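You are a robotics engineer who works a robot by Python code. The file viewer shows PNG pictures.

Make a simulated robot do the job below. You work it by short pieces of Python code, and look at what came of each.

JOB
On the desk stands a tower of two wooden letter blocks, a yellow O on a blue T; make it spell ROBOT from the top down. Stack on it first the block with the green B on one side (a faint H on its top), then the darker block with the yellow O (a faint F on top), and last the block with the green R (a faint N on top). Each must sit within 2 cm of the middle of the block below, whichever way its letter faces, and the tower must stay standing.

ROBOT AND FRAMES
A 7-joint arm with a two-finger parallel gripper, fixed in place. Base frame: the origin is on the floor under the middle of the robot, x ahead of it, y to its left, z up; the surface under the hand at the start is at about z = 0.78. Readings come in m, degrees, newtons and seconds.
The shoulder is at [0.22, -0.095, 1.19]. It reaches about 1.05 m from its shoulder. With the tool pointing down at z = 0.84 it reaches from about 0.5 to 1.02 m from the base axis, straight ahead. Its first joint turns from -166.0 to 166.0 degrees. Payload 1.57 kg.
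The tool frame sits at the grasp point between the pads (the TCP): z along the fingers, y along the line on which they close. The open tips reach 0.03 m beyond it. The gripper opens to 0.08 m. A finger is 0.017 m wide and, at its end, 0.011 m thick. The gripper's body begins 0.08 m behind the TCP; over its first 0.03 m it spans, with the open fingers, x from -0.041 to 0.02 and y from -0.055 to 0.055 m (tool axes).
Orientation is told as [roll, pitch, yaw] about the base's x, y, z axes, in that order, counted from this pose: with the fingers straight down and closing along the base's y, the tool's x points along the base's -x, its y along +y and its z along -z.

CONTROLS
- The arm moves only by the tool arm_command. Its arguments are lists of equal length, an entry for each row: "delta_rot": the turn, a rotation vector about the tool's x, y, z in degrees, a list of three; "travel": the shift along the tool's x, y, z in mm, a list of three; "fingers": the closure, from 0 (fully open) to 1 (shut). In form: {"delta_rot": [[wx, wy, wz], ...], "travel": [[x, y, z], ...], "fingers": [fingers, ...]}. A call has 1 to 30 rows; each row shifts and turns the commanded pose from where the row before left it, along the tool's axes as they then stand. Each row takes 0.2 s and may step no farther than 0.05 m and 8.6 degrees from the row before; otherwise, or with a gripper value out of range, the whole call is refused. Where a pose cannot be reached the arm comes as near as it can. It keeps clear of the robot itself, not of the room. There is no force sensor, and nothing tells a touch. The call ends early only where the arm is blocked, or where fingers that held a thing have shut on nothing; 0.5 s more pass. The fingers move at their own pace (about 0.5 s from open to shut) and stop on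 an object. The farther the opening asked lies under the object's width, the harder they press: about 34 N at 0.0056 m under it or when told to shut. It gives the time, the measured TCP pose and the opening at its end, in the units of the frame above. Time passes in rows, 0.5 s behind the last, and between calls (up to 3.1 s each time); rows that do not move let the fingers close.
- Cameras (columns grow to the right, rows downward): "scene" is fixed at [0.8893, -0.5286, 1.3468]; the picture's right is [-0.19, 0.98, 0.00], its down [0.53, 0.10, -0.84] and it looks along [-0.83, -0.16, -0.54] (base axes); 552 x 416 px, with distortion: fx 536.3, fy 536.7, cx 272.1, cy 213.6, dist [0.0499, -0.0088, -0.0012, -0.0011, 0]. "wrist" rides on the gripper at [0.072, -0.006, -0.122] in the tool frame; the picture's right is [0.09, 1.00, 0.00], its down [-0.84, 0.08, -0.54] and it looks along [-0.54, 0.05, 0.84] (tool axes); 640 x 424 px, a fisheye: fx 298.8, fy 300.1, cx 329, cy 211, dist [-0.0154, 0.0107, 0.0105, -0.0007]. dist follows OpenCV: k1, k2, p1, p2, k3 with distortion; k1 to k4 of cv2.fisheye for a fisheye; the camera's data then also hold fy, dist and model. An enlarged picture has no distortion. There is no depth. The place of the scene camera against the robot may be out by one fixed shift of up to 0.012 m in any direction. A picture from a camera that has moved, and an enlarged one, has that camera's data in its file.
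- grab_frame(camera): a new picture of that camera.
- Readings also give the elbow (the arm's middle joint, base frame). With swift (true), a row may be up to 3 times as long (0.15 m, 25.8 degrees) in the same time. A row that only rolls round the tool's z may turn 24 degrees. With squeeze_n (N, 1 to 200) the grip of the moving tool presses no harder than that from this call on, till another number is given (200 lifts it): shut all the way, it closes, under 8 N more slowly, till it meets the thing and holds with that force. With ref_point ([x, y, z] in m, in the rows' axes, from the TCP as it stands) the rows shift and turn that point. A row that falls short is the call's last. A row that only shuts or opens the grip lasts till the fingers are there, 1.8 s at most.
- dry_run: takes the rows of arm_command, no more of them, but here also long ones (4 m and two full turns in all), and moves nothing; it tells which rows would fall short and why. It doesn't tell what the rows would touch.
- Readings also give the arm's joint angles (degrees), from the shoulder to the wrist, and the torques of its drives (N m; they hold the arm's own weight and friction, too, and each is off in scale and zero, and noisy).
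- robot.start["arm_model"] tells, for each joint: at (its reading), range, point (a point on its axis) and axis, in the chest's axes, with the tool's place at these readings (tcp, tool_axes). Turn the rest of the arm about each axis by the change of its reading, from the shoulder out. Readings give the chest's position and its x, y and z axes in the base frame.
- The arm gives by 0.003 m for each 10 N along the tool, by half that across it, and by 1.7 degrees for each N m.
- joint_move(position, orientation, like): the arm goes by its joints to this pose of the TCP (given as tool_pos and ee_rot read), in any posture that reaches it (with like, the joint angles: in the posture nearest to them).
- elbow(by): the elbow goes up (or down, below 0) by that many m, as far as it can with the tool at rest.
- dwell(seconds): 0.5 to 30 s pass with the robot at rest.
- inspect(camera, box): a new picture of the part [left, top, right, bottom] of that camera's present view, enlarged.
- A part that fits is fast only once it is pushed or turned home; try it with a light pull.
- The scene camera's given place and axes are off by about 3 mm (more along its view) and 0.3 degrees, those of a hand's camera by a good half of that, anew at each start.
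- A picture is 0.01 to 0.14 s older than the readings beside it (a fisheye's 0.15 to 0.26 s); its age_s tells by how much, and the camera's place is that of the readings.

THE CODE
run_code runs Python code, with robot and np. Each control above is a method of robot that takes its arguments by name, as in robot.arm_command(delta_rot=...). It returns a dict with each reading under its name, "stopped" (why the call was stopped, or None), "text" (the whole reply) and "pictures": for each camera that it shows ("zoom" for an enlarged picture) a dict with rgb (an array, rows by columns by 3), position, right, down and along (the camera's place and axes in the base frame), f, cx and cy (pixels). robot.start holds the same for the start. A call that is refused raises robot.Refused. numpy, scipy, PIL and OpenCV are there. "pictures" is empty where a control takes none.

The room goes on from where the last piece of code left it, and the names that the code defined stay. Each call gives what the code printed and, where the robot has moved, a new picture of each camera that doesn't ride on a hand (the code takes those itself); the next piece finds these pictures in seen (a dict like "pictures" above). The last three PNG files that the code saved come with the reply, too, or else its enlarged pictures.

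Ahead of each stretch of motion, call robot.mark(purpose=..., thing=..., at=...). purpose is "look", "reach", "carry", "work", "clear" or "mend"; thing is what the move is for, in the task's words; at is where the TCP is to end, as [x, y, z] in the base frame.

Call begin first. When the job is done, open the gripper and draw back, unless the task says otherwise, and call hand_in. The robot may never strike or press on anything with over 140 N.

Request:
begin()

```text
The code runs in /workdir/runs/start0.
t: 0.0
tool_pos: [0.0675, -0.5105, 1.0451]
ee_rot: [0.0, -0.1, 0.1]
width: 0.0799
joint angles: [105.9, 22.6, -5.1, 125.7, -5.7, 36.9, -123.3]
joint torques: [-0.85, -19.45, -0.89, -4.86, -0.19, -0.08, -0.32]
elbow: [0.1597, -0.2881, 1.5784]
chest position: [0.2207, -0.0021, 1.1897]
chest axes: [[1.0, -0.0004, -0.0005], [0.0004, 1.0, 0.0014], [0.0005, -0.0014, 1.0]]
at 0 s; pictures: scene
```

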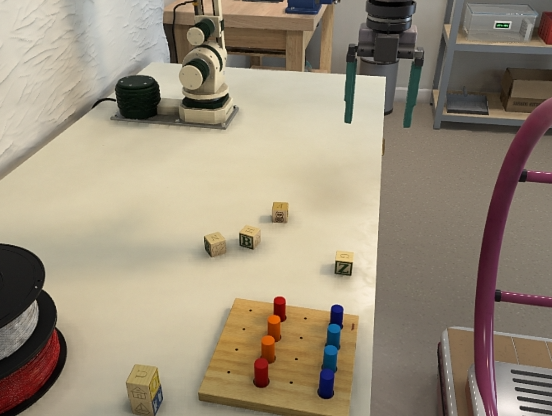

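```python
from PIL import Image
import cv2, json
print({k:v for k,v in robot.start.items() if k not in('pictures',)})
def save(p,name):
    Image.fromarray(p['rgb']).save(name)
r=robot.inspect(camera='scene',box=[190,185,310,275]); print(r['text']); z1=r['pictures']['zoom']; save(z1,'z1.png')
print({k:v for k,v in z1.items() if k!='rgb'})
r=robot.inspect(camera='scene',box=[100,350,188,416]); z2=r['pictures']['zoom']; save(z2,'z2.png')
r=robot.grab_frame(camera='wrist'); w0=r['pictures']['wrist']; save(w0,'w0.png')
print({k:v for k,v in w0.items() if k!='rgb'})
```

```text
{'stopped': None, 'text': 't: 0.0\ntool_pos: [0.0675, -0.5105, 1.0451]\nee_rot: [0.0, -0.1, 0.1]\nwidth: 0.0799\njoint angles: [105.9, 22.6, -5.1, 125.7, -5.7, 36.9, -123.3]\njoint torques: [-0.85, -19.45, -0.89, -4.86, -0.19, -0.08, -0.32]\nelbow: [0.1597, -0.2881, 1.5784]\nchest position: [0.2207, -0.0021, 1.1897]\nchest axes: [[1.0, -0.0004, -0.0005], [0.0004, 1.0, 0.0014], [0.0005, -0.0014, 1.0]]', 't': 0.0, 'tool_pos': [0.0675, -0.5105, 1.0451], 'ee_rot': [0.0, -0.1, 0.1], 'width': 0.0799, 'joint angles': [105.9, 22.6, -5.1, 125.7, -5.7, 36.9, -123.3], 'joint torques': [-0.85, -19.45, -0.89, -4.86, -0.19, -0.08, -0.32], 'elbow': [0.1597, -0.2881, 1.5784], 'chest position': [0.2207, -0.0021, 1.1897], 'chest axes': [[1.0, -0.0004, -0.0005], [0.0004, 1.0, 0.0014], [0.0005, -0.0014, 1.0]], 'arm_model': {'at': [105.94, 22.59, -5.13, 125.69, -5.73, 36.93, -123.33], 'range': [[-164.0, 164.0], [-84.0, 118.0], [-147.0, 147.0], [2.0, 147.0], [-164.0, 164.0], [-164.0, 164.0], [-172.0, 172.0]], 'point': [[-0.0005, -0.0935, -0.1493], [-0.0006, -0.0933, 0.0007], [-0.0144, -0.1413, 0.1212], [-0.0604, -0.2881, 0.3867], [-0.0981, -0.3803, 0.3034], [-0.154, -0.5071, 0.081], [-0.1539, -0.5072, 0.011]], 'axis': [[0.0005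, -0.0014, -1.0], [0.9615, -0.2747, 0.0009], [-0.106, -0.3681, 0.9237], [0.935, -0.353, -0.0334], [-0.213, -0.4839, -0.8488], [0.7236, -0.477, -0.4989], [0.0005, -0.0019, -1.0]], 'slides': [False, False, False, False, False, False, False], 'tcp': [-0.1539, -0.5075, -0.144], 'tool_axes': [[-1.0, 0.0004, -0.0005], [0.0004, 1.0, -0.0019], [0.0005, -0.0019, -1.0]]}}
4.61 times; it has an f, cx and cy of its own
{'position': array([ 0.8893, -0.5286,  1.3468]), 'right': array([-0.1888,  0.982 ,  0.    ]), 'down': array([ 0.5272,  0.1014, -0.8436]), 'along': array([-0.8285, -0.1593, -0.5369]), 'f': 2470.2, 'cx': 377.5, 'cy': 133.0, 'age_s': 0.025}
{'position': array([-0.0043, -0.5174,  1.1649]), 'right': array([-9.080e-02,  9.958e-01,  4.000e-04]), 'down': array([0.8374, 0.0762, 0.5413]), 'along': array([ 0.539 ,  0.0495, -0.8409]), 'f': 298.8, 'cx': 329.0, 'cy': 211.0, 'fy': 300.1, 'dist': array([-0.0154,  0.0107,  0.0105, -0.0007]), 'model': 'fisheye', 'age_s': 0.203}
at 0 s; pictures: z1.png, z2.png, w0.png
```

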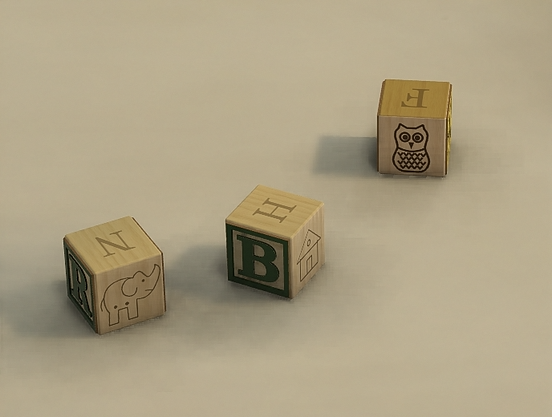

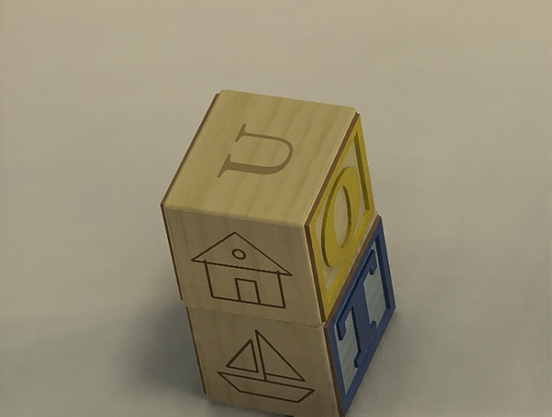

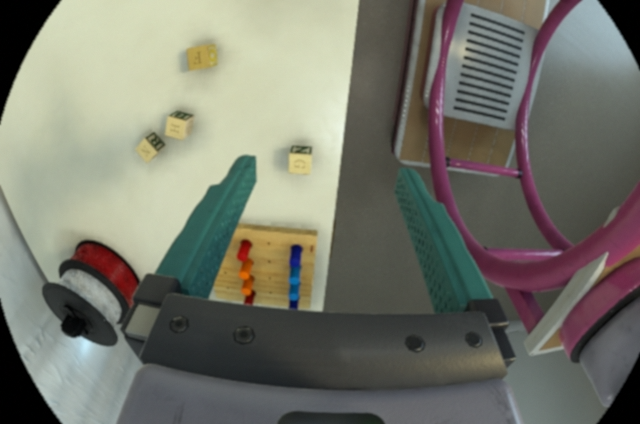

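```python
def zoom(cam,box):
    r=robot.inspect(camera=cam,box=box); return r['pictures']['zoom']
def meta(p): return {k:v for k,v in p.items() if k!='rgb'}
def up(p,name,s=2):
    im=Image.fromarray(p['rgb']); im.resize((im.width*s,im.height*s),Image.BICUBIC).save(name)
wz1=zoom('wrist',[115,95,223,170]); print(meta(wz1), wz1['rgb'].shape); up(wz1,'a.png')
wz2=zoom('wrist',[150,22,258,94]); print(meta(wz2)); up(wz2,'b.png')
wz3=zoom('wrist',[246,125,354,197]); print(meta(wz3)); up(wz3,'c.png')
```

```text
{'position': array([-0.0043, -0.5174,  1.1649]), 'right': array([-9.080e-02,  9.958e-01,  4.000e-04]), 'down': array([0.8374, 0.0762, 0.5413]), 'along': array([ 0.539 ,  0.0495, -0.8409]), 'f': 1138.7, 'cx': 1065.2, 'cy': 689.2, 'age_s': 0.203} (640, 640, 3)
{'position': array([-0.0043, -0.5174,  1.1649]), 'right': array([-9.080e-02,  9.958e-01,  4.000e-04]), 'down': array([0.8374, 0.0762, 0.5413]), 'along': array([ 0.539 ,  0.0495, -0.8409]), 'f': 1141.4, 'cx': 932.6, 'cy': 1050.4, 'age_s': 0.203}
{'position': array([-0.0043, -0.5174,  1.1649]), 'right': array([-9.080e-02,  9.958e-01,  4.000e-04]), 'down': array([0.8374, 0.0762, 0.5413]), 'along': array([ 0.539 ,  0.0495, -0.8409]), 'f': 1683.3, 'cx': 494.7, 'cy': 614.6, 'age_s': 0.203}
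at 0 s; pictures: a.png, b.png, c.png
```

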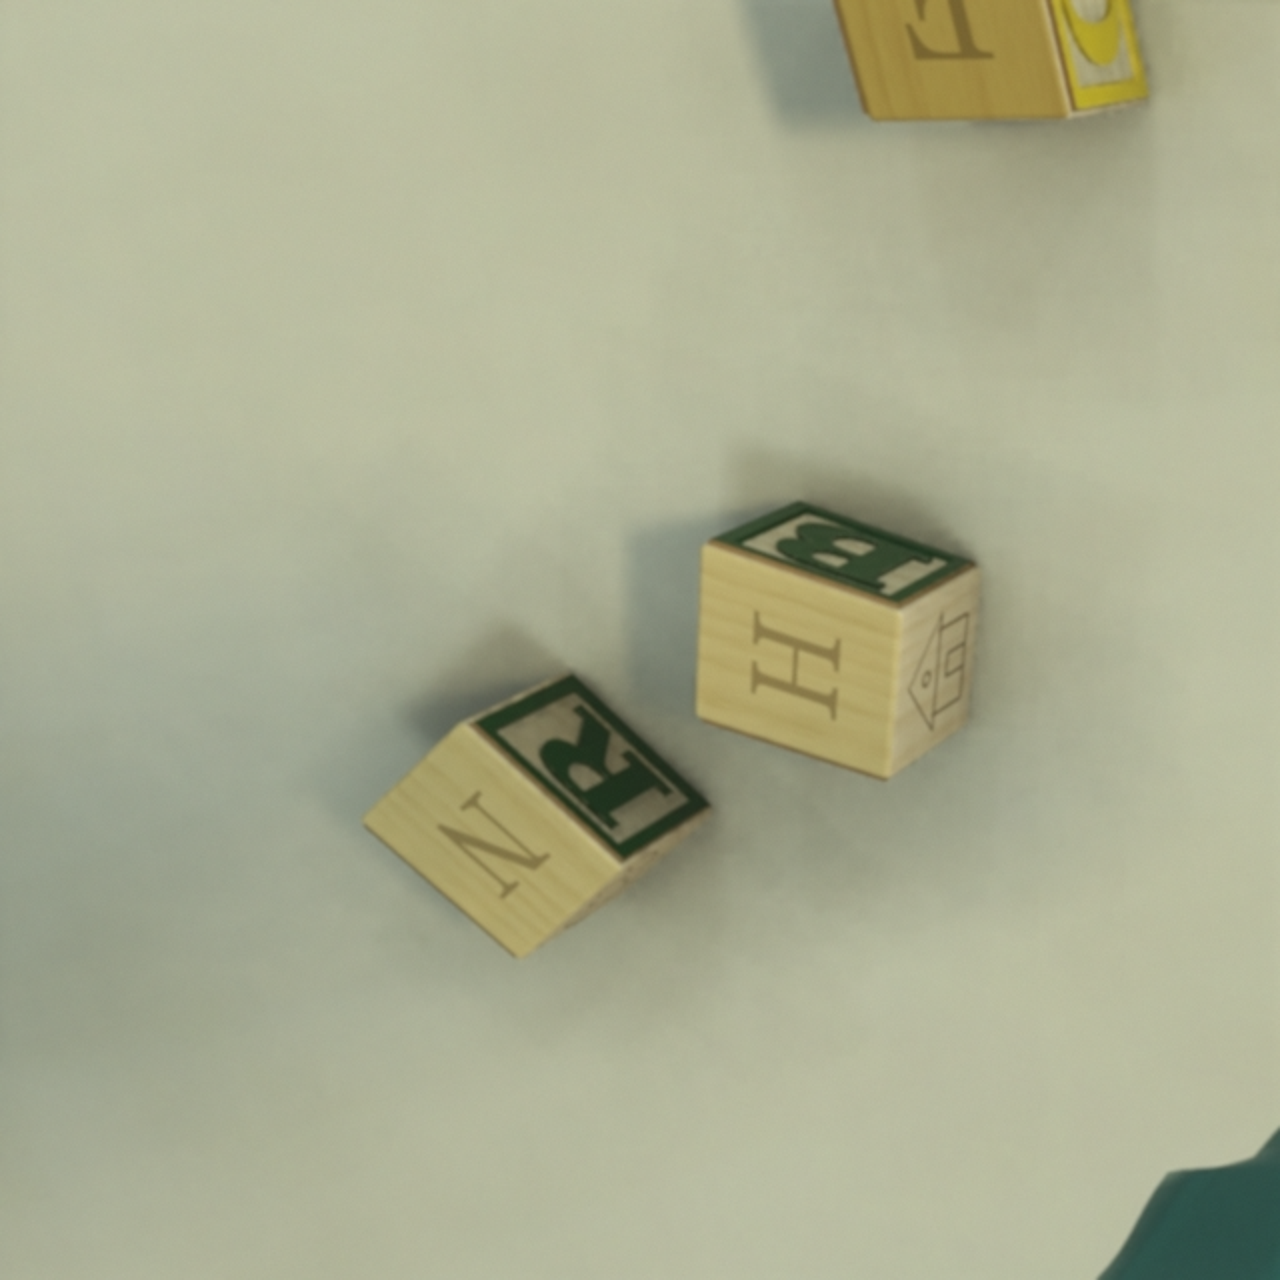

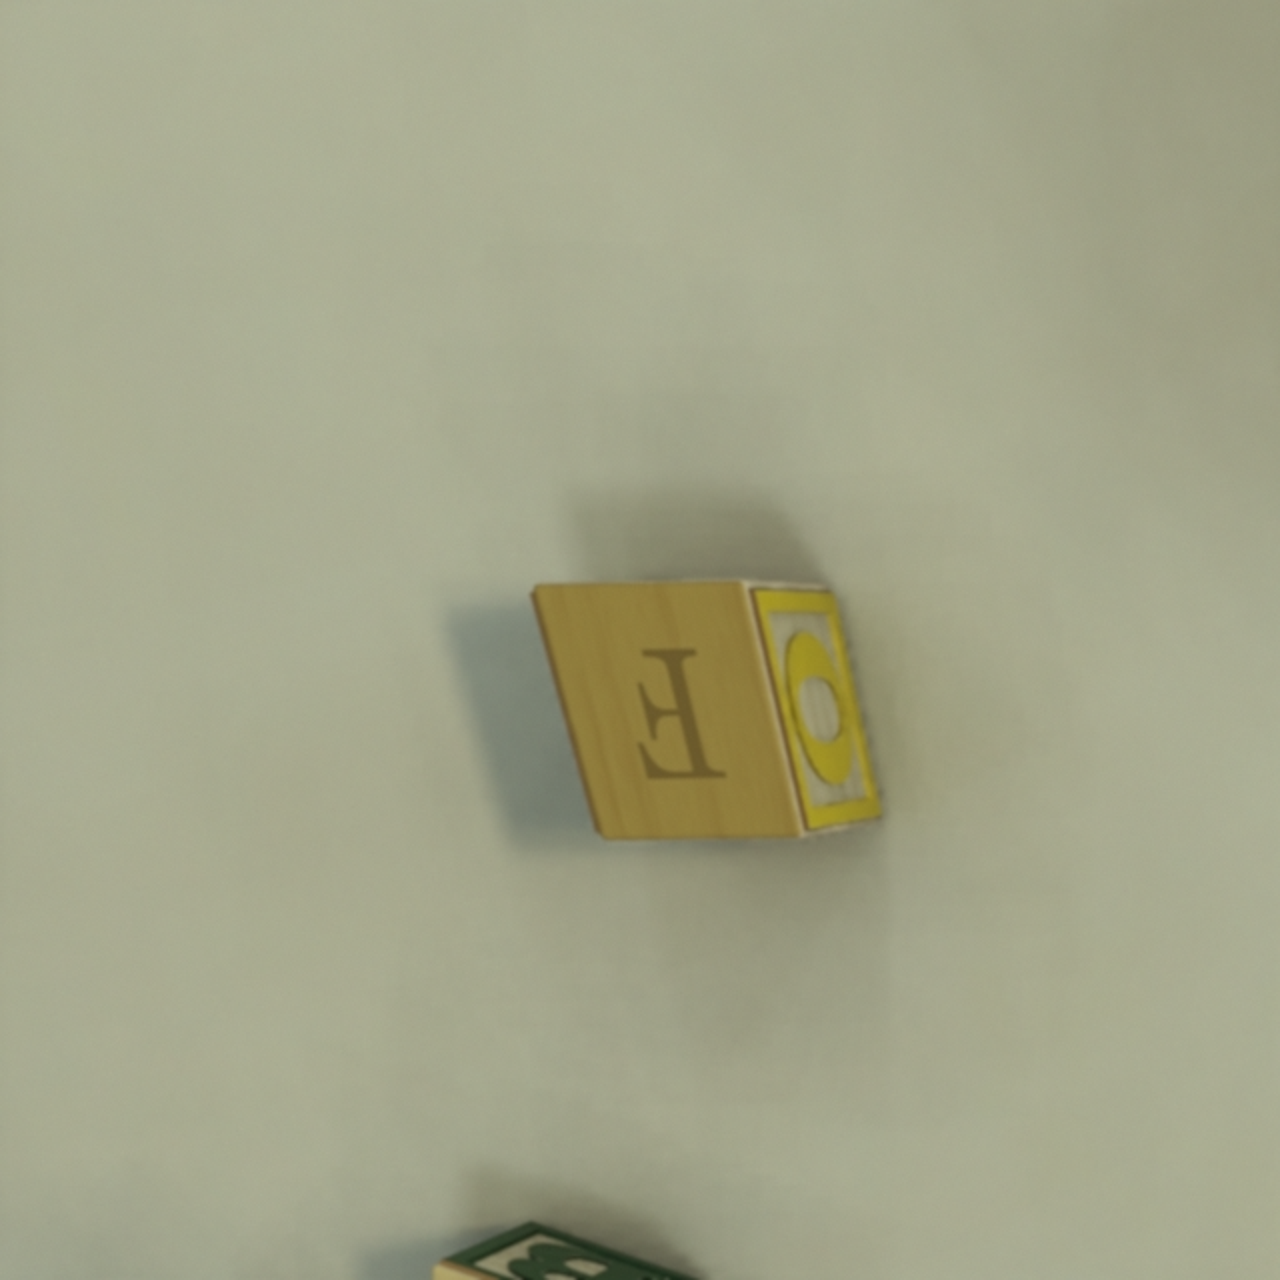

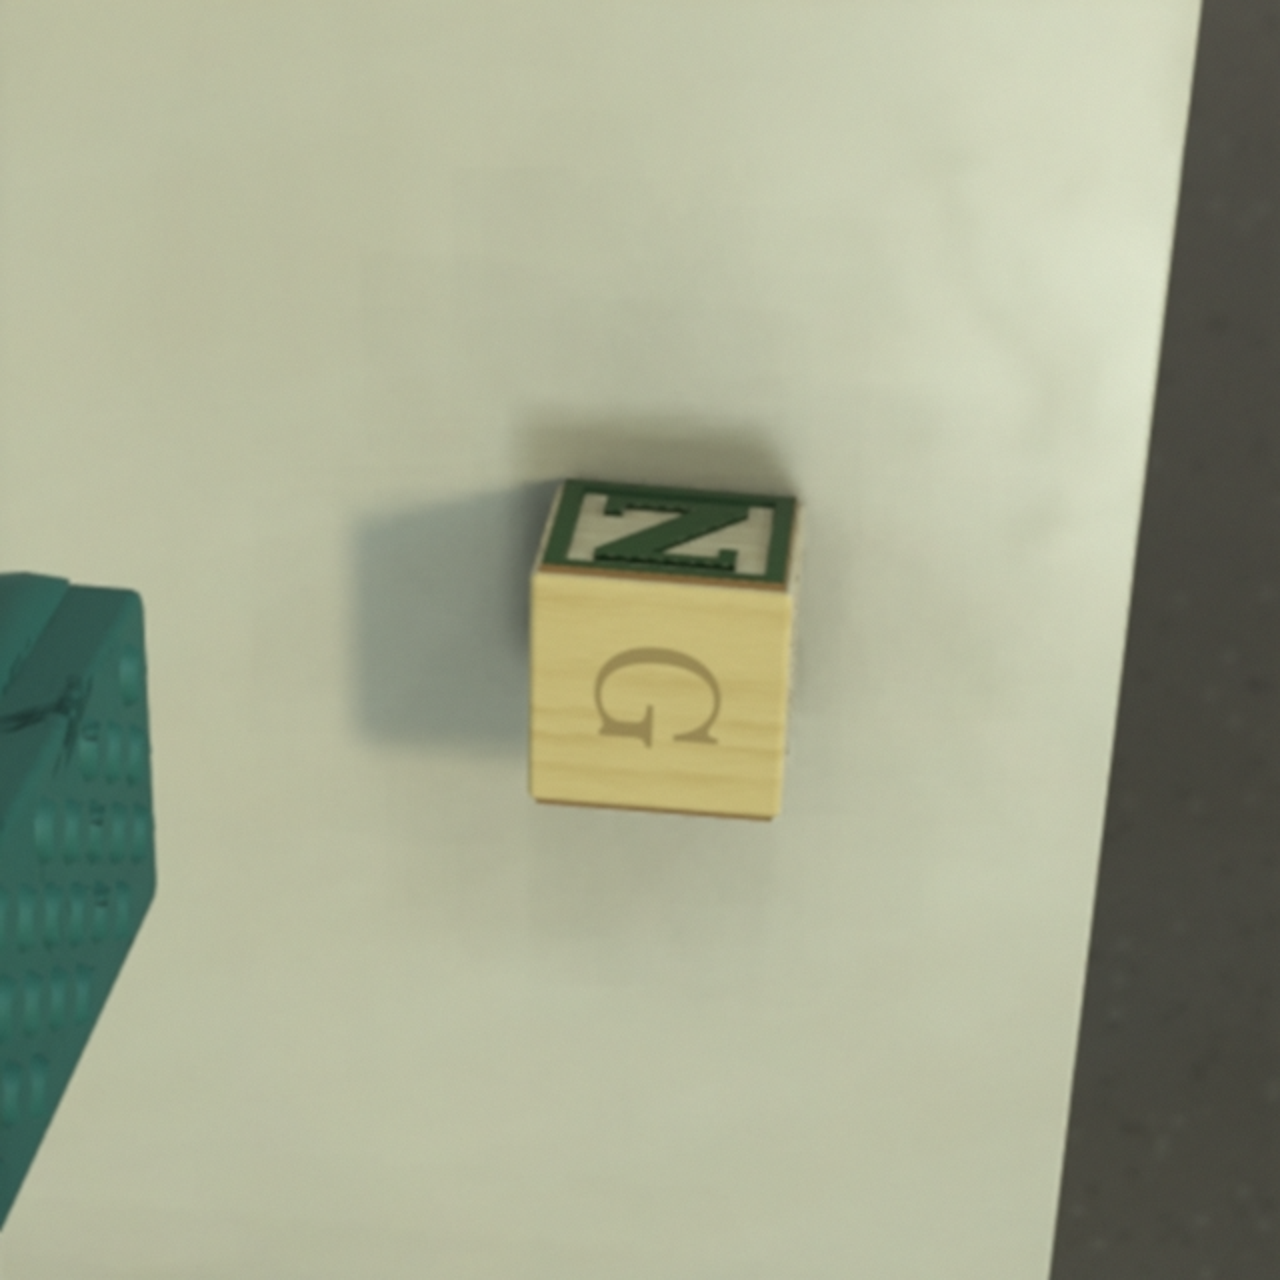

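```python
sz1=zoom('scene',[186,208,278,277]); print(meta(sz1), sz1['rgb'].shape); up(sz1,'a.png')
sz2=zoom('scene',[265,195,365,280]); print(meta(sz2), sz2['rgb'].shape); up(sz2,'b.png')
sz3=zoom('scene',[100,347,192,416]); print(meta(sz3), sz3['rgb'].shape); up(sz3,'c.png')
```

```text
{'position': array([ 0.8893, -0.5286,  1.3468]), 'right': array([-0.1888,  0.982 ,  0.    ]), 'down': array([ 0.5272,  0.1014, -0.8436]), 'along': array([-0.8285, -0.1593, -0.5369]), 'f': 3224.5, 'cx': 516.4, 'cy': 34.8, 'age_s': 0.025} (417, 552, 3)
{'position': array([ 0.8893, -0.5286,  1.3468]), 'right': array([-0.1888,  0.982 ,  0.    ]), 'down': array([ 0.5272,  0.1014, -0.8436]), 'along': array([-0.8285, -0.1593, -0.5369]), 'f': 2634.7, 'cx': 65.5, 'cy': 91.3, 'age_s': 0.025} (417, 552, 3)
{'position': array([ 0.8893, -0.5286,  1.3468]), 'right': array([-0.1888,  0.982 ,  0.    ]), 'down': array([ 0.5272,  0.1014, -0.8436]), 'along': array([-0.8285, -0.1593, -0.5369]), 'f': 3244.7, 'cx': 1032.5, 'cy': -799.5, 'age_s': 0.025} (417, 552, 3)
at 0 s; pictures: a.png, b.png, c.png
```

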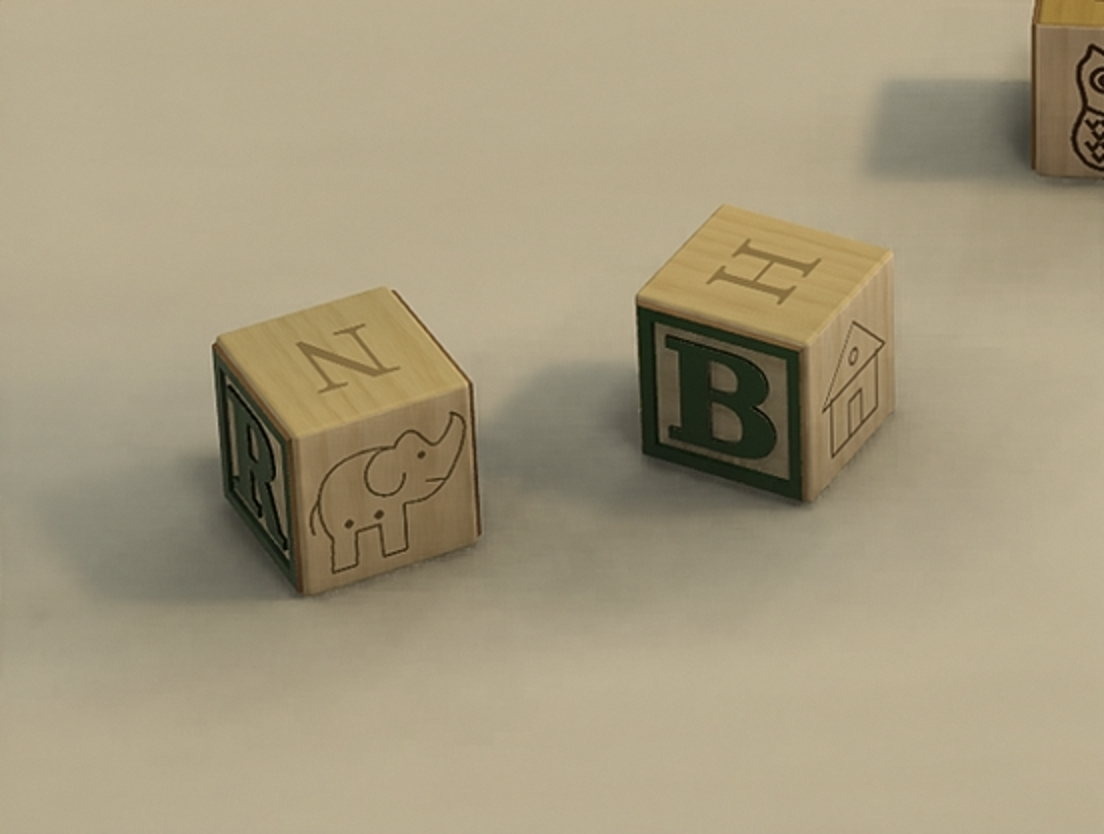

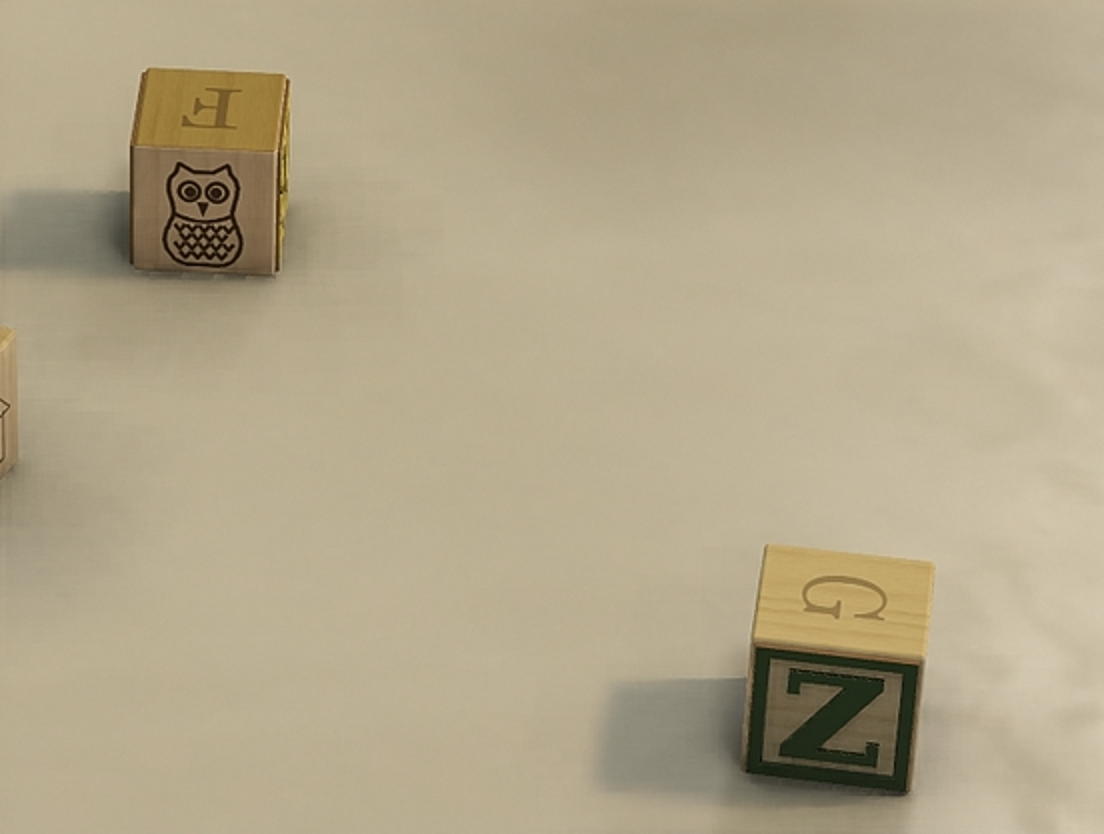

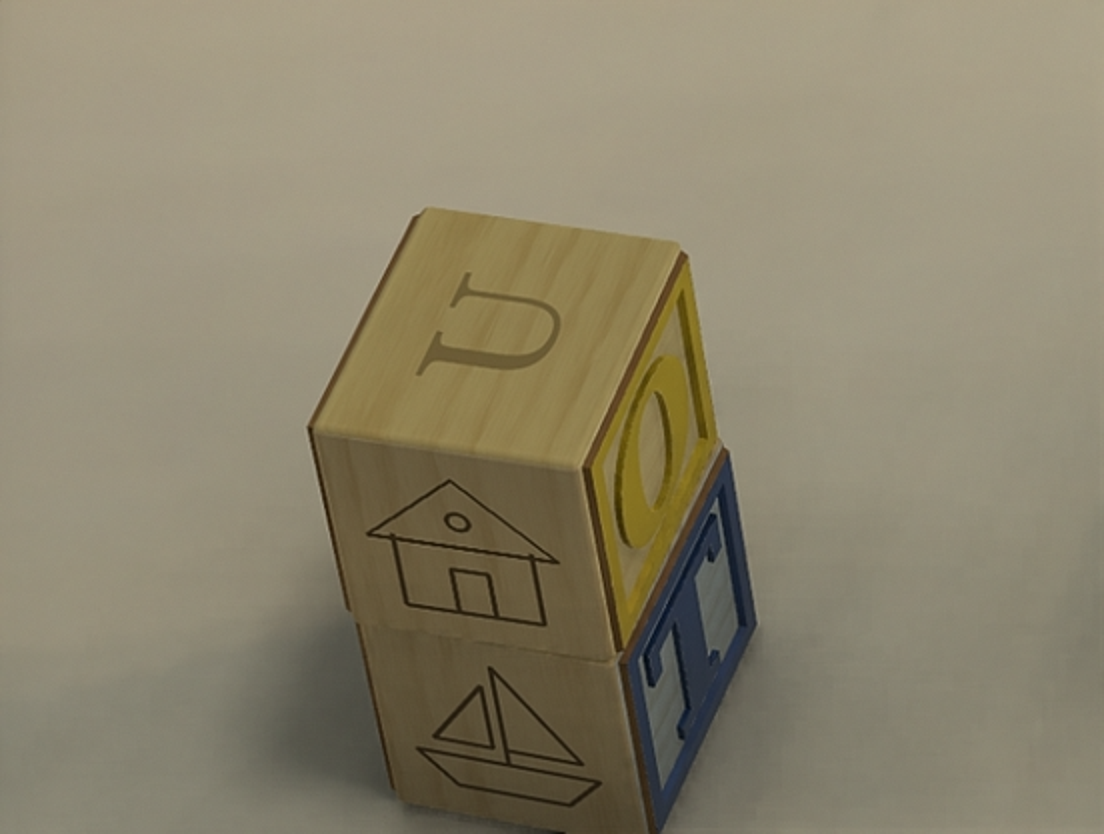

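```python
from scipy.optimize import least_squares
from scipy.spatial.transform import Rotation as Rot
def proj(p,X,dp=np.zeros(3),dr=np.zeros(3),s=2):
    M=np.array([p['right'],p['down'],p['along']])@Rot.from_rotvec(dr).as_matrix().T
    c=(np.atleast_2d(X)-p['position']-dp)@M.T
    return np.c_[p['cx']+p['f']*c[:,0]/c[:,2], p['cy']+p['f']*c[:,1]/c[:,2]]*s
def ray(p,u,v,s=2):
    d=p['right']*(u/s-p['cx'])/p['f']+p['down']*(v/s-p['cy'])/p['f']+p['along']; return d/np.linalg.norm(d)
def onz(p,u,v,z,s=2):
    d=ray(p,u,v,s); return p['position']+d*(z-p['position'][2])/d[2]
SG={'FL':(-1,-1),'FR':(-1,1),'NR':(1,1),'NL':(1,-1)}
def corner(x,y,yaw,a,z,k,b=None):
    sx,sy=SG[k]; c,s=np.cos(yaw),np.sin(yaw); b=b or a
    return np.array([x+c*sx*a/2-s*sy*b/2,y+s*sx*a/2+c*sy*b/2,z])
obs={'B':[(sz1,'s',{'FL1':(722,204),'FR1':(894,250),'NR1':(808,345),'NL1':(635,297),'NL0':(643,453),'NR0':(808,504),'FR0':(893,405)}),
          (wz1,'w',{'FL1':(703,543),'FR1':(902,606),'NR1':(889,781),'NL1':(695,716),'FL0':(802,500),'FR0':(980,564),'NR0':(968,725)})],
 'R':[(sz1,'s',{'FL1':(212,340),'FR1':(392,286),'NR1':(472,382),'NL1':(294,440),'NL0':(304,597),'NR0':(481,538),'FL0':(224,495)}),
      (wz1,'w',{'FR1':(470,722),'NR1':(624,862),'NL1':(519,959),'FL1':(362,821),'FR0':(572,672),'NR0':(712,804)})],
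 'O':[(sz2,'s',{'FL1':(144,68),'FR1':(290,74),'NR1':(279,152),'NL1':(130,146),'NL0':(131,269),'NR0':(278,276)}),
      (wz2,'w',{'FL1':(531,584),'FR1':(748,581),'NR1':(806,837),'NL1':(598,839),'FR0':(833,587),'NR0':(884,818)})],
 'G':[(sz2,'s',{'FL1':(765,544),'FR1':(936,561),'NR1':(925,660),'NL1':(751,642),'NL0':(744,774),'NR0':(912,793)}),
      (wz3,'w',{'FL1':(533,568),'FR1':(793,587),'NR1':(779,821),'NL1':(528,801),'FL0':(562,478),'FR0':(802,496)})],
 'U':[(sz3,'s',{'FL2':(421,205),'FR2':(689,245),'NR2':(589,471),'NL2':(307,428),'NL1':(347,618),'NR1':(621,660),'FR1':(720,437)})],
 'T':[(sz3,'s',{'NL1':(355,620),'NR1':(626,662),'FR1':(728,447),'NL0':(393,800),'FR0':(760,628)})]}
names=list(obs)
def res(v):
    zt,a,h=v[:3]; dps=v[3:6]; drs=v[6:9]; dpw=v[9:12]; drw=v[12:15]; out=[]
    for i,n in enumerate(names):
        x,y,yaw=v[15+3*i:18+3*i]
        for p,c,d in obs[n]:
            for k,uv in d.items():
                X=corner(x,y,yaw,a,zt+h*int(k[2]),k[:2])
                q=proj(p,X,*((dps,drs) if c=='s' else (dpw,drw)))[0]
                out+=list((q-uv)/2.5)
    out+=list(dps/0.007)+list(drs/np.radians(.3))+list(dpw/0.002)+list(drw/np.radians(.2))+[(zt-0.78)/0.01]
    return np.array(out)
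v0=[0.78,0.03,0.03]+[0]*12
for n in names:
    p,c,d=obs[n][0]; X=onz(p,*np.mean(list(d.values()),0),0.8); v0+=[X[0],X[1],0]
S=least_squares(res,v0,x_scale=0.001); v=S.x
cov=np.linalg.inv(S.jac.T@S.jac); sd=np.sqrt(np.diag(cov))
np.set_printoptions(precision=4,suppress=True,linewidth=150)
print(v[:3],sd[:3]); print('scene',v[3:6],np.degrees(v[6:9]),'wrist',v[9:12],np.degrees(v[12:15]))
for i,n in enumerate(names): print(n,v[15+3*i:17+3*i],np.degrees(v[17+3*i]),sd[15+3*i:17+3*i])
print(np.sqrt(np.mean(S.fun**2))); print(S.fun.round(1))
```

```text
[0.7792 0.0287 0.0286] [0.0036 0.0002 0.0003]
scene [-0.0007  0.0019  0.0028] [0.1512 0.152  0.0006] wrist [ 0.0001 -0.0002 -0.0002] [-0.1108  0.0073 -0.0242]
B [ 0.112  -0.7151] -14.936345449448272 [0.0022 0.0026]
R [ 0.146  -0.7708] 40.35780890192704 [0.0023 0.0029]
O [ 0.0193 -0.6762] 5.868673492733263 [0.0022 0.0025]
G [ 0.1558 -0.5416] 0.39761796450086634 [0.0022 0.0021]
U [ 0.4795 -0.7636] 0.8075745482057609 [0.0038 0.0031]
T [ 0.4798 -0.7625] -0.8598773189652806 [0.0038 0.0031]
0.683095662868458
[ 1.4 -0.6  0.1 -0.5 -0.8  0.8 -0.3  0.5 -1.2  0.7  0.4  0.1  1.1 -0.3  0.2 -1.2 -0.2  0.5 -0.  -0.2  1.5  1.  -2.  -0.4  0.4 -0.6 -0.7  0.7  0.2
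 -0.6 -0.6 -0.5  0.4 -0.1 -0.8 -0.8 -0.2  0.   0.2  0.7  0.3  0.3 -1.4 -0.8  0.4  0.8  0.3  0.2 -0.2  0.5 -0.3 -1.1  2.   0.8 -0.   0.5 -0.7  0.9
  0.   0.2  0.5 -0.3 -0.  -0.3 -0.6 -0.1 -0.5  0.6  0.6  0.5  0.5 -1.1  0.2 -0.8  0.1 -0.4 -0.4  0.7  1.1 -0.7 -0.6 -0.2 -0.   0.2  1.1 -0.3 -0.5
 -0.  -0.4  0.3  0.2 -0.  -1.1  0.5 -0.6 -0.6  1.2 -0.1 -0.3 -0.1  0.2  0.5  0.2  0.8 -0.1  0.3 -1.2 -0.8  1.  -0.2  1.   0.3 -0.5  0.2 -0.4 -0.5
  0.4 -0.4 -1.1  2.2  0.8 -1.5  0.4  0.7 -0.5 -1.2 -0.1  0.3  0.4  0.5  0.5  0.   0.  -0.1 -0.1 -0.6  0.  -0.1 -0.1]
at 0 s; pictures: none, as the robot has not moved
```

```python
sc0=robot.grab_frame(camera='scene')['pictures']['scene']
print('spool base edge',onz(sc0,66,350,0.78,1),onz(sc0,50,395,0.78,1),'top',[onz(sc0,45,272,z,1) for z in (0.88,0.9,0.92)])
print('peg',onz(sc0,261,383,0.795,1),[onz(sc0,261,363,z,1) for z in (0.82,0.83,0.84)])
R0=np.diag([-1.,1,-1])
def Rtool(rpy): return Rot.from_euler('xyz',rpy,degrees=True).as_matrix()@R0
state=dict(robot.start)
def bez(P,n=400):
    P=np.array(P,float); t=np.linspace(0,1,n)[:,None,None]; Q=np.repeat(P[None],n,0)
    while Q.shape[1]>1: Q=(1-t)*Q[:,:-1]+t*Q[:,1:]
    return Q[:,0]
def rounded(W,r=0.04):
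    W=[np.array(w,float) for w in W]; pts=[W[0]]
    for i in range(1,len(W)-1):
        a,b,c=W[i-1],W[i],W[i+1]; la,lc=np.linalg.norm(b-a),np.linalg.norm(c-b)
        ri=r[i-1] if hasattr(r,'__len__') else r
        pts+=list(bez([b+(a-b)/la*min(ri,la*(1 if i==1 else .5)),b,b+(c-b)/lc*min(ri,lc*(1 if i==len(W)-2 else .5))],40))
    pts.append(W[-1]); return np.array(pts)
def plan(way,yaw,fing,vmax=0.042,acc=0.012,r=0.04,turn=(0,1),p0=None,rpy0=None):
    p0=np.array(state['tool_pos'] if p0 is None else p0,float); Ra=Rtool(state['ee_rot'] if rpy0 is None else rpy0); Rb=Rtool([0,0,yaw]) if yaw is not None else Ra
    pts=rounded([p0]+list(way),r); s=np.r_[0,np.cumsum(np.linalg.norm(np.diff(pts,axis=0),axis=1))]; L=s[-1]
    rv=Rot.from_matrix(Ra.T@Rb).as_rotvec()
    n=1
    while True:
        k=np.arange(n); st=np.minimum(vmax,acc*np.minimum(k+.7,n-k-.5))
        if st.sum()>=L:
            u=np.r_[0,np.cumsum(st)]/st.sum(); w=np.clip((u-turn[0])/(turn[1]-turn[0]),0,1)
            if np.degrees(np.linalg.norm(rv))*np.diff(w).max()<8.3: break
        n+=1
    P=np.c_[[np.interp(u*L,s,pts[:,j]) for j in range(3)]].T
    Rs=[Ra@Rot.from_rotvec(rv*x).as_matrix() for x in w]
    rows=dict(delta_rot=[],travel=[],fingers=[])
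    for i in range(n):
        rows['travel'].append((Rs[i].T@(P[i+1]-P[i])*1000).round(3).tolist())
        rows['delta_rot'].append(Rot.from_matrix(Rs[i].T@Rs[i+1]).as_rotvec(degrees=True).round(3).tolist())
        rows['fingers'].append(float(fing))
    return rows
def cat(*R): return {k:sum((r[k] for r in R),[]) for k in R[0]}
def hold(f,n=1): return dict(delta_rot=[[0,0,0]]*n,travel=[[0,0,0]]*n,fingers=[float(f)]*n)
def go(rows,**kw):
    global state
    state=robot.arm_command(**rows,**kw); print(len(rows['travel']),'rows; stopped:',state['stopped']); print(state['text']); return state
OPEN=0.3
rows=plan([[0.112,-0.7151,0.92],[0.112,-0.7151,0.87]],-15,OPEN)
print(len(rows['travel'])); print(robot.dry_run(**rows)['text'])
def longrows(seq):
    p=np.array(state['tool_pos']);Ra=Rtool(state['ee_rot']);o=dict(delta_rot=[],travel=[],fingers=[])
    for q,yaw in seq:
        Rb=Rtool([0,0,yaw]);o['travel'].append((Ra.T@(np.array(q)-p)*1000).tolist());o['delta_rot'].append(Rot.from_matrix(Ra.T@Rb).as_rotvec(degrees=True).tolist());o['fingers'].append(.3);p=np.array(q);Ra=Rb
    return o
print(robot.dry_run(**longrows([([.112,-.715,.87],-15),([.112,-.715,.816],-15),([.112,-.715,.9],-15),([.48,-.764,.9],0),([.48,-.764,.873],0),([.48,-.764,.93],0),([.019,-.676,.9],6),([.019,-.676,.816],6),([.48,-.764,.95],0),([.146,-.771,.9],40),([.146,-.771,.816],40),([.48,-.764,.96],0),([.48,-.764,1.03],0)]))['text'])
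```

```text
spool base edge [ 0.4203 -0.914   0.78  ] [ 0.495  -0.8951  0.78  ] top [array([ 0.3762, -0.9474,  0.88  ]), array([ 0.3982, -0.9294,  0.9   ]), array([ 0.4202, -0.9115,  0.92  ])]
peg [ 0.4373 -0.63    0.795 ] [array([ 0.4268, -0.6319,  0.82  ]), array([ 0.4356, -0.6299,  0.83  ]), array([ 0.4443, -0.628 ,  0.84  ])]
11
every row is in reach
every row is in reach
at 0 s; pictures: scene
```

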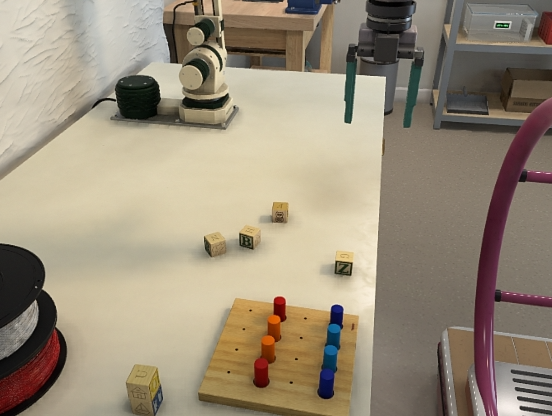

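```python
robot.mark(purpose='reach',thing='block with the green B',at=[0.112,-0.7151,0.816])
go(plan([[0.112,-0.7151,0.92],[0.112,-0.7151,0.865]],-15,OPEN,r=0.06))
def fish(p,X):
    M=np.array([p['right'],p['down'],p['along']]); c=(np.atleast_2d(X)-p['position'])@M.T
    K=np.array([[p['f'],0,p['cx']],[0,p['fy'],p['cy']],[0,0,1]])
    if p.get('model')=='fisheye': return cv2.fisheye.projectPoints(c[None],np.zeros(3),np.zeros(3),K,np.array(p['dist']))[0][0]
    return cv2.projectPoints(c,np.zeros(3),np.zeros(3),K,np.array(p['dist']))[0][:,0]
def zoomat(cam,X,hw):
    p=robot.grab_frame(camera=cam)['pictures'][cam]; u,vv=fish(p,X)[0]; H,W=p['rgb'].shape[:2]
    hh=hw if cam=='wrist' else hw*.75
    u=np.clip(u,hw,W-hw); vv=np.clip(vv,hh,H-hh)
    return p,zoom(cam,[int(u-hw),int(vv-hh),int(u+hw),int(vv+hh)])
w1,wz4=zoomat('wrist',[0.125,-0.735,0.80],75); save(w1,'a.png'); up(wz4,'b.png'); print(meta(wz4))
s1,sz4=zoomat('scene',[0.112,-0.7151,0.825],46); up(sz4,'c.png'); st4=dict(state)
```

```text
11 rows; stopped: None
t: 3.3
tool_pos: [0.11, -0.7128, 0.8636]
ee_rot: [0.0, 0.1, -15.1]
width: 0.0561
joint angles: [95.7, 56.9, -6.4, 91.1, 0.3, 37.7, -102.2]
joint torques: [-0.37, -32.71, -1.37, -4.39, -0.1, -0.05, -0.34]
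elbow: [0.178, -0.4783, 1.3917]
joints allow a turn about the tool's z of: [340.0, -110.0]
chest position: [0.2207, -0.0027, 1.1888]
chest axes: [[1.0, 0.0, -0.0005], [0.0, 1.0, 0.002], [0.0005, -0.002, 1.0]]
{'position': array([ 0.0392, -0.701 ,  0.9853]), 'right': array([0.1704, 0.9854, 0.0002]), 'down': array([ 0.8287, -0.1434,  0.5411]), 'along': array([ 0.5332, -0.092 , -0.841 ]), 'f': 1173.2, 'cx': 444.3, 'cy': 478.4, 'age_s': 0.204}
at 3 s; pictures: scene, a.png, b.png, c.png
```

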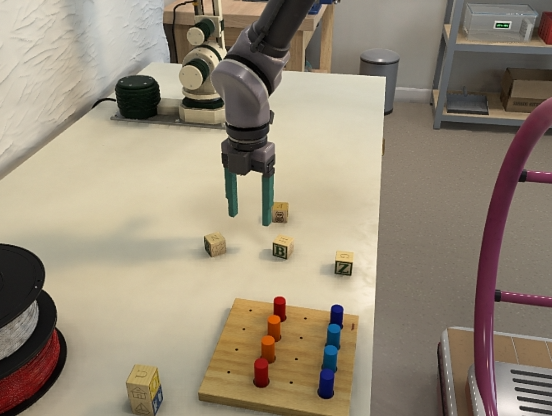

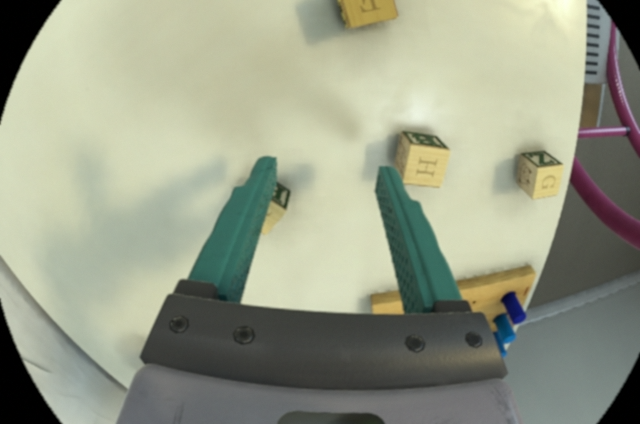

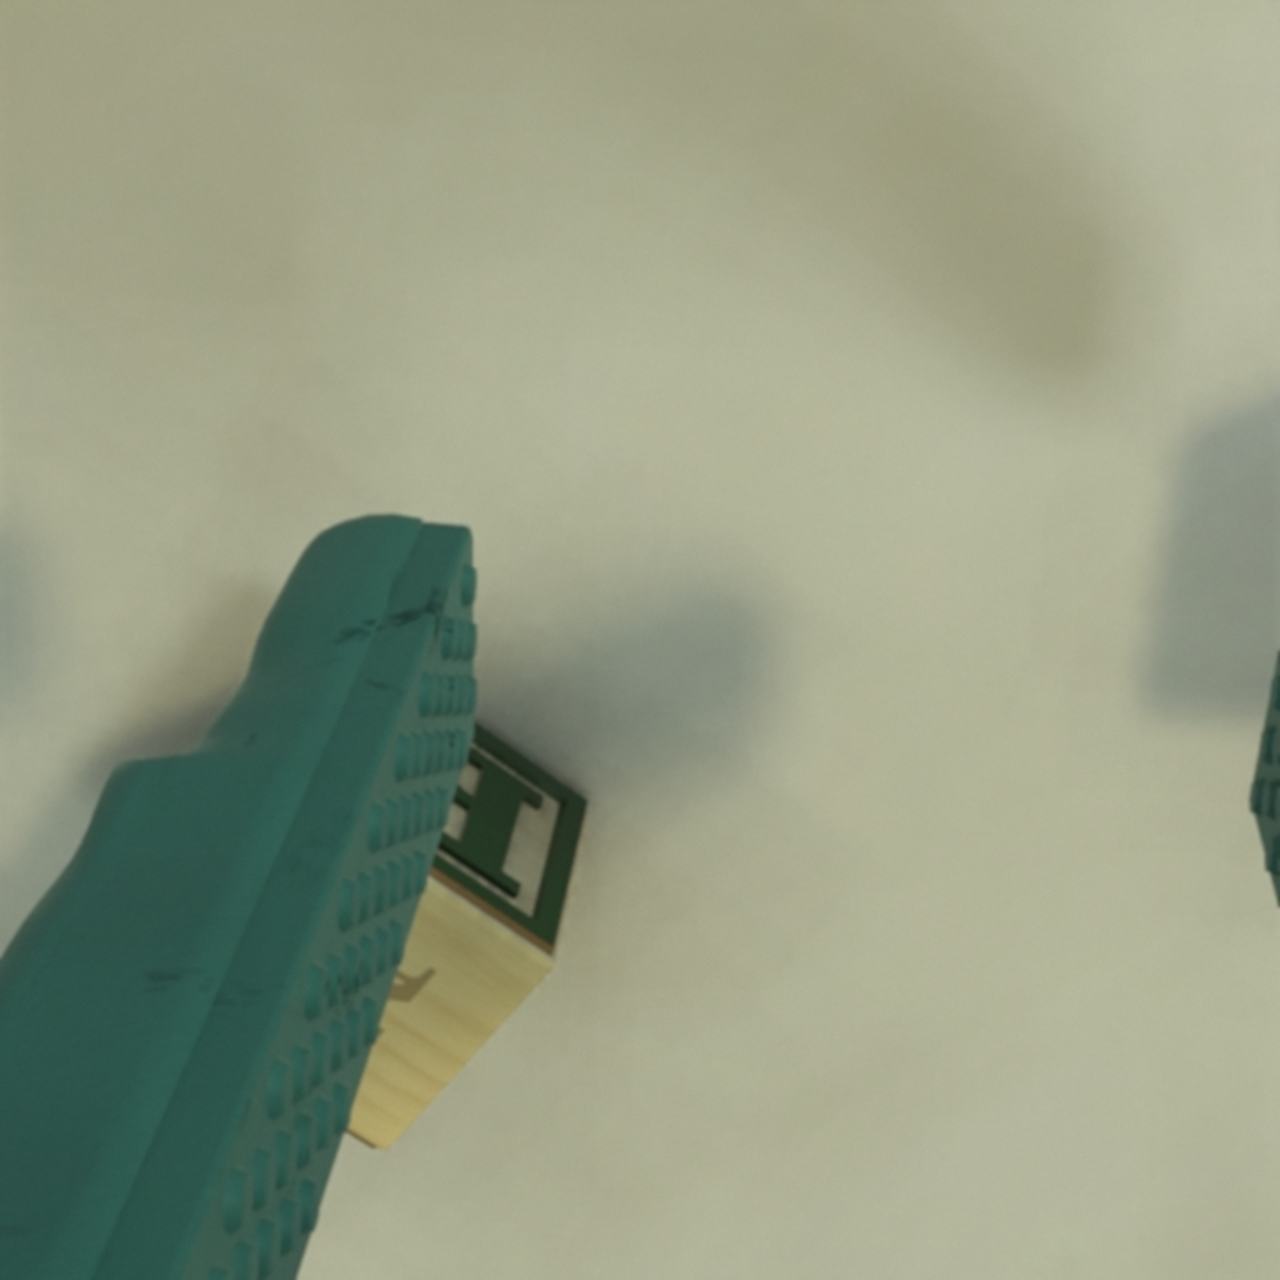

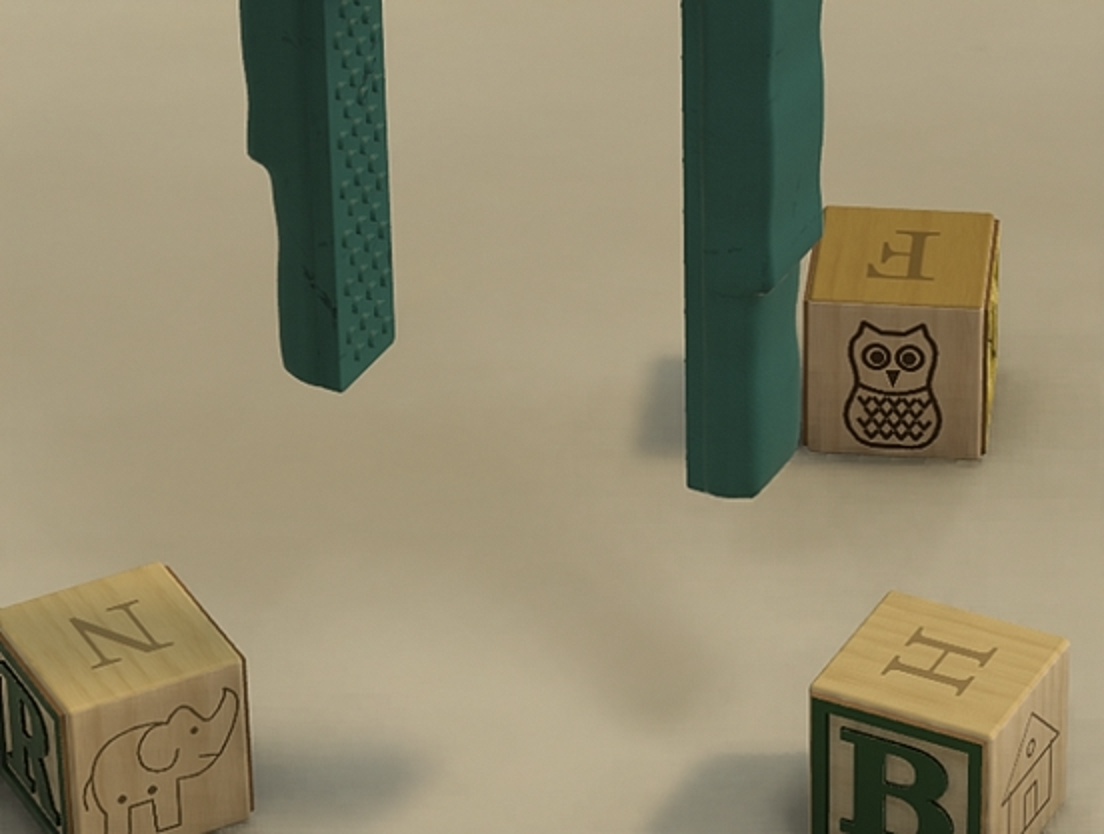

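```python
w2,wz5=zoomat('wrist',[0.13,-0.65,0.795],54); up(wz5,'b.png'); print(meta(wz5))
s2,sz5=zoomat('scene',[0.13,-0.65,0.805],46); up(sz5,'c.png'); up(s2,'a.png')
```

```text
{'position': array([ 0.0392, -0.701 ,  0.9853]), 'right': array([0.1704, 0.9854, 0.0002]), 'down': array([ 0.8287, -0.1434,  0.5411]), 'along': array([ 0.5332, -0.092 , -0.841 ]), 'f': 1482.9, 'cx': -189.6, 'cy': 603.0, 'age_s': 0.204}
at 3 s; pictures: b.png, c.png, a.png
```

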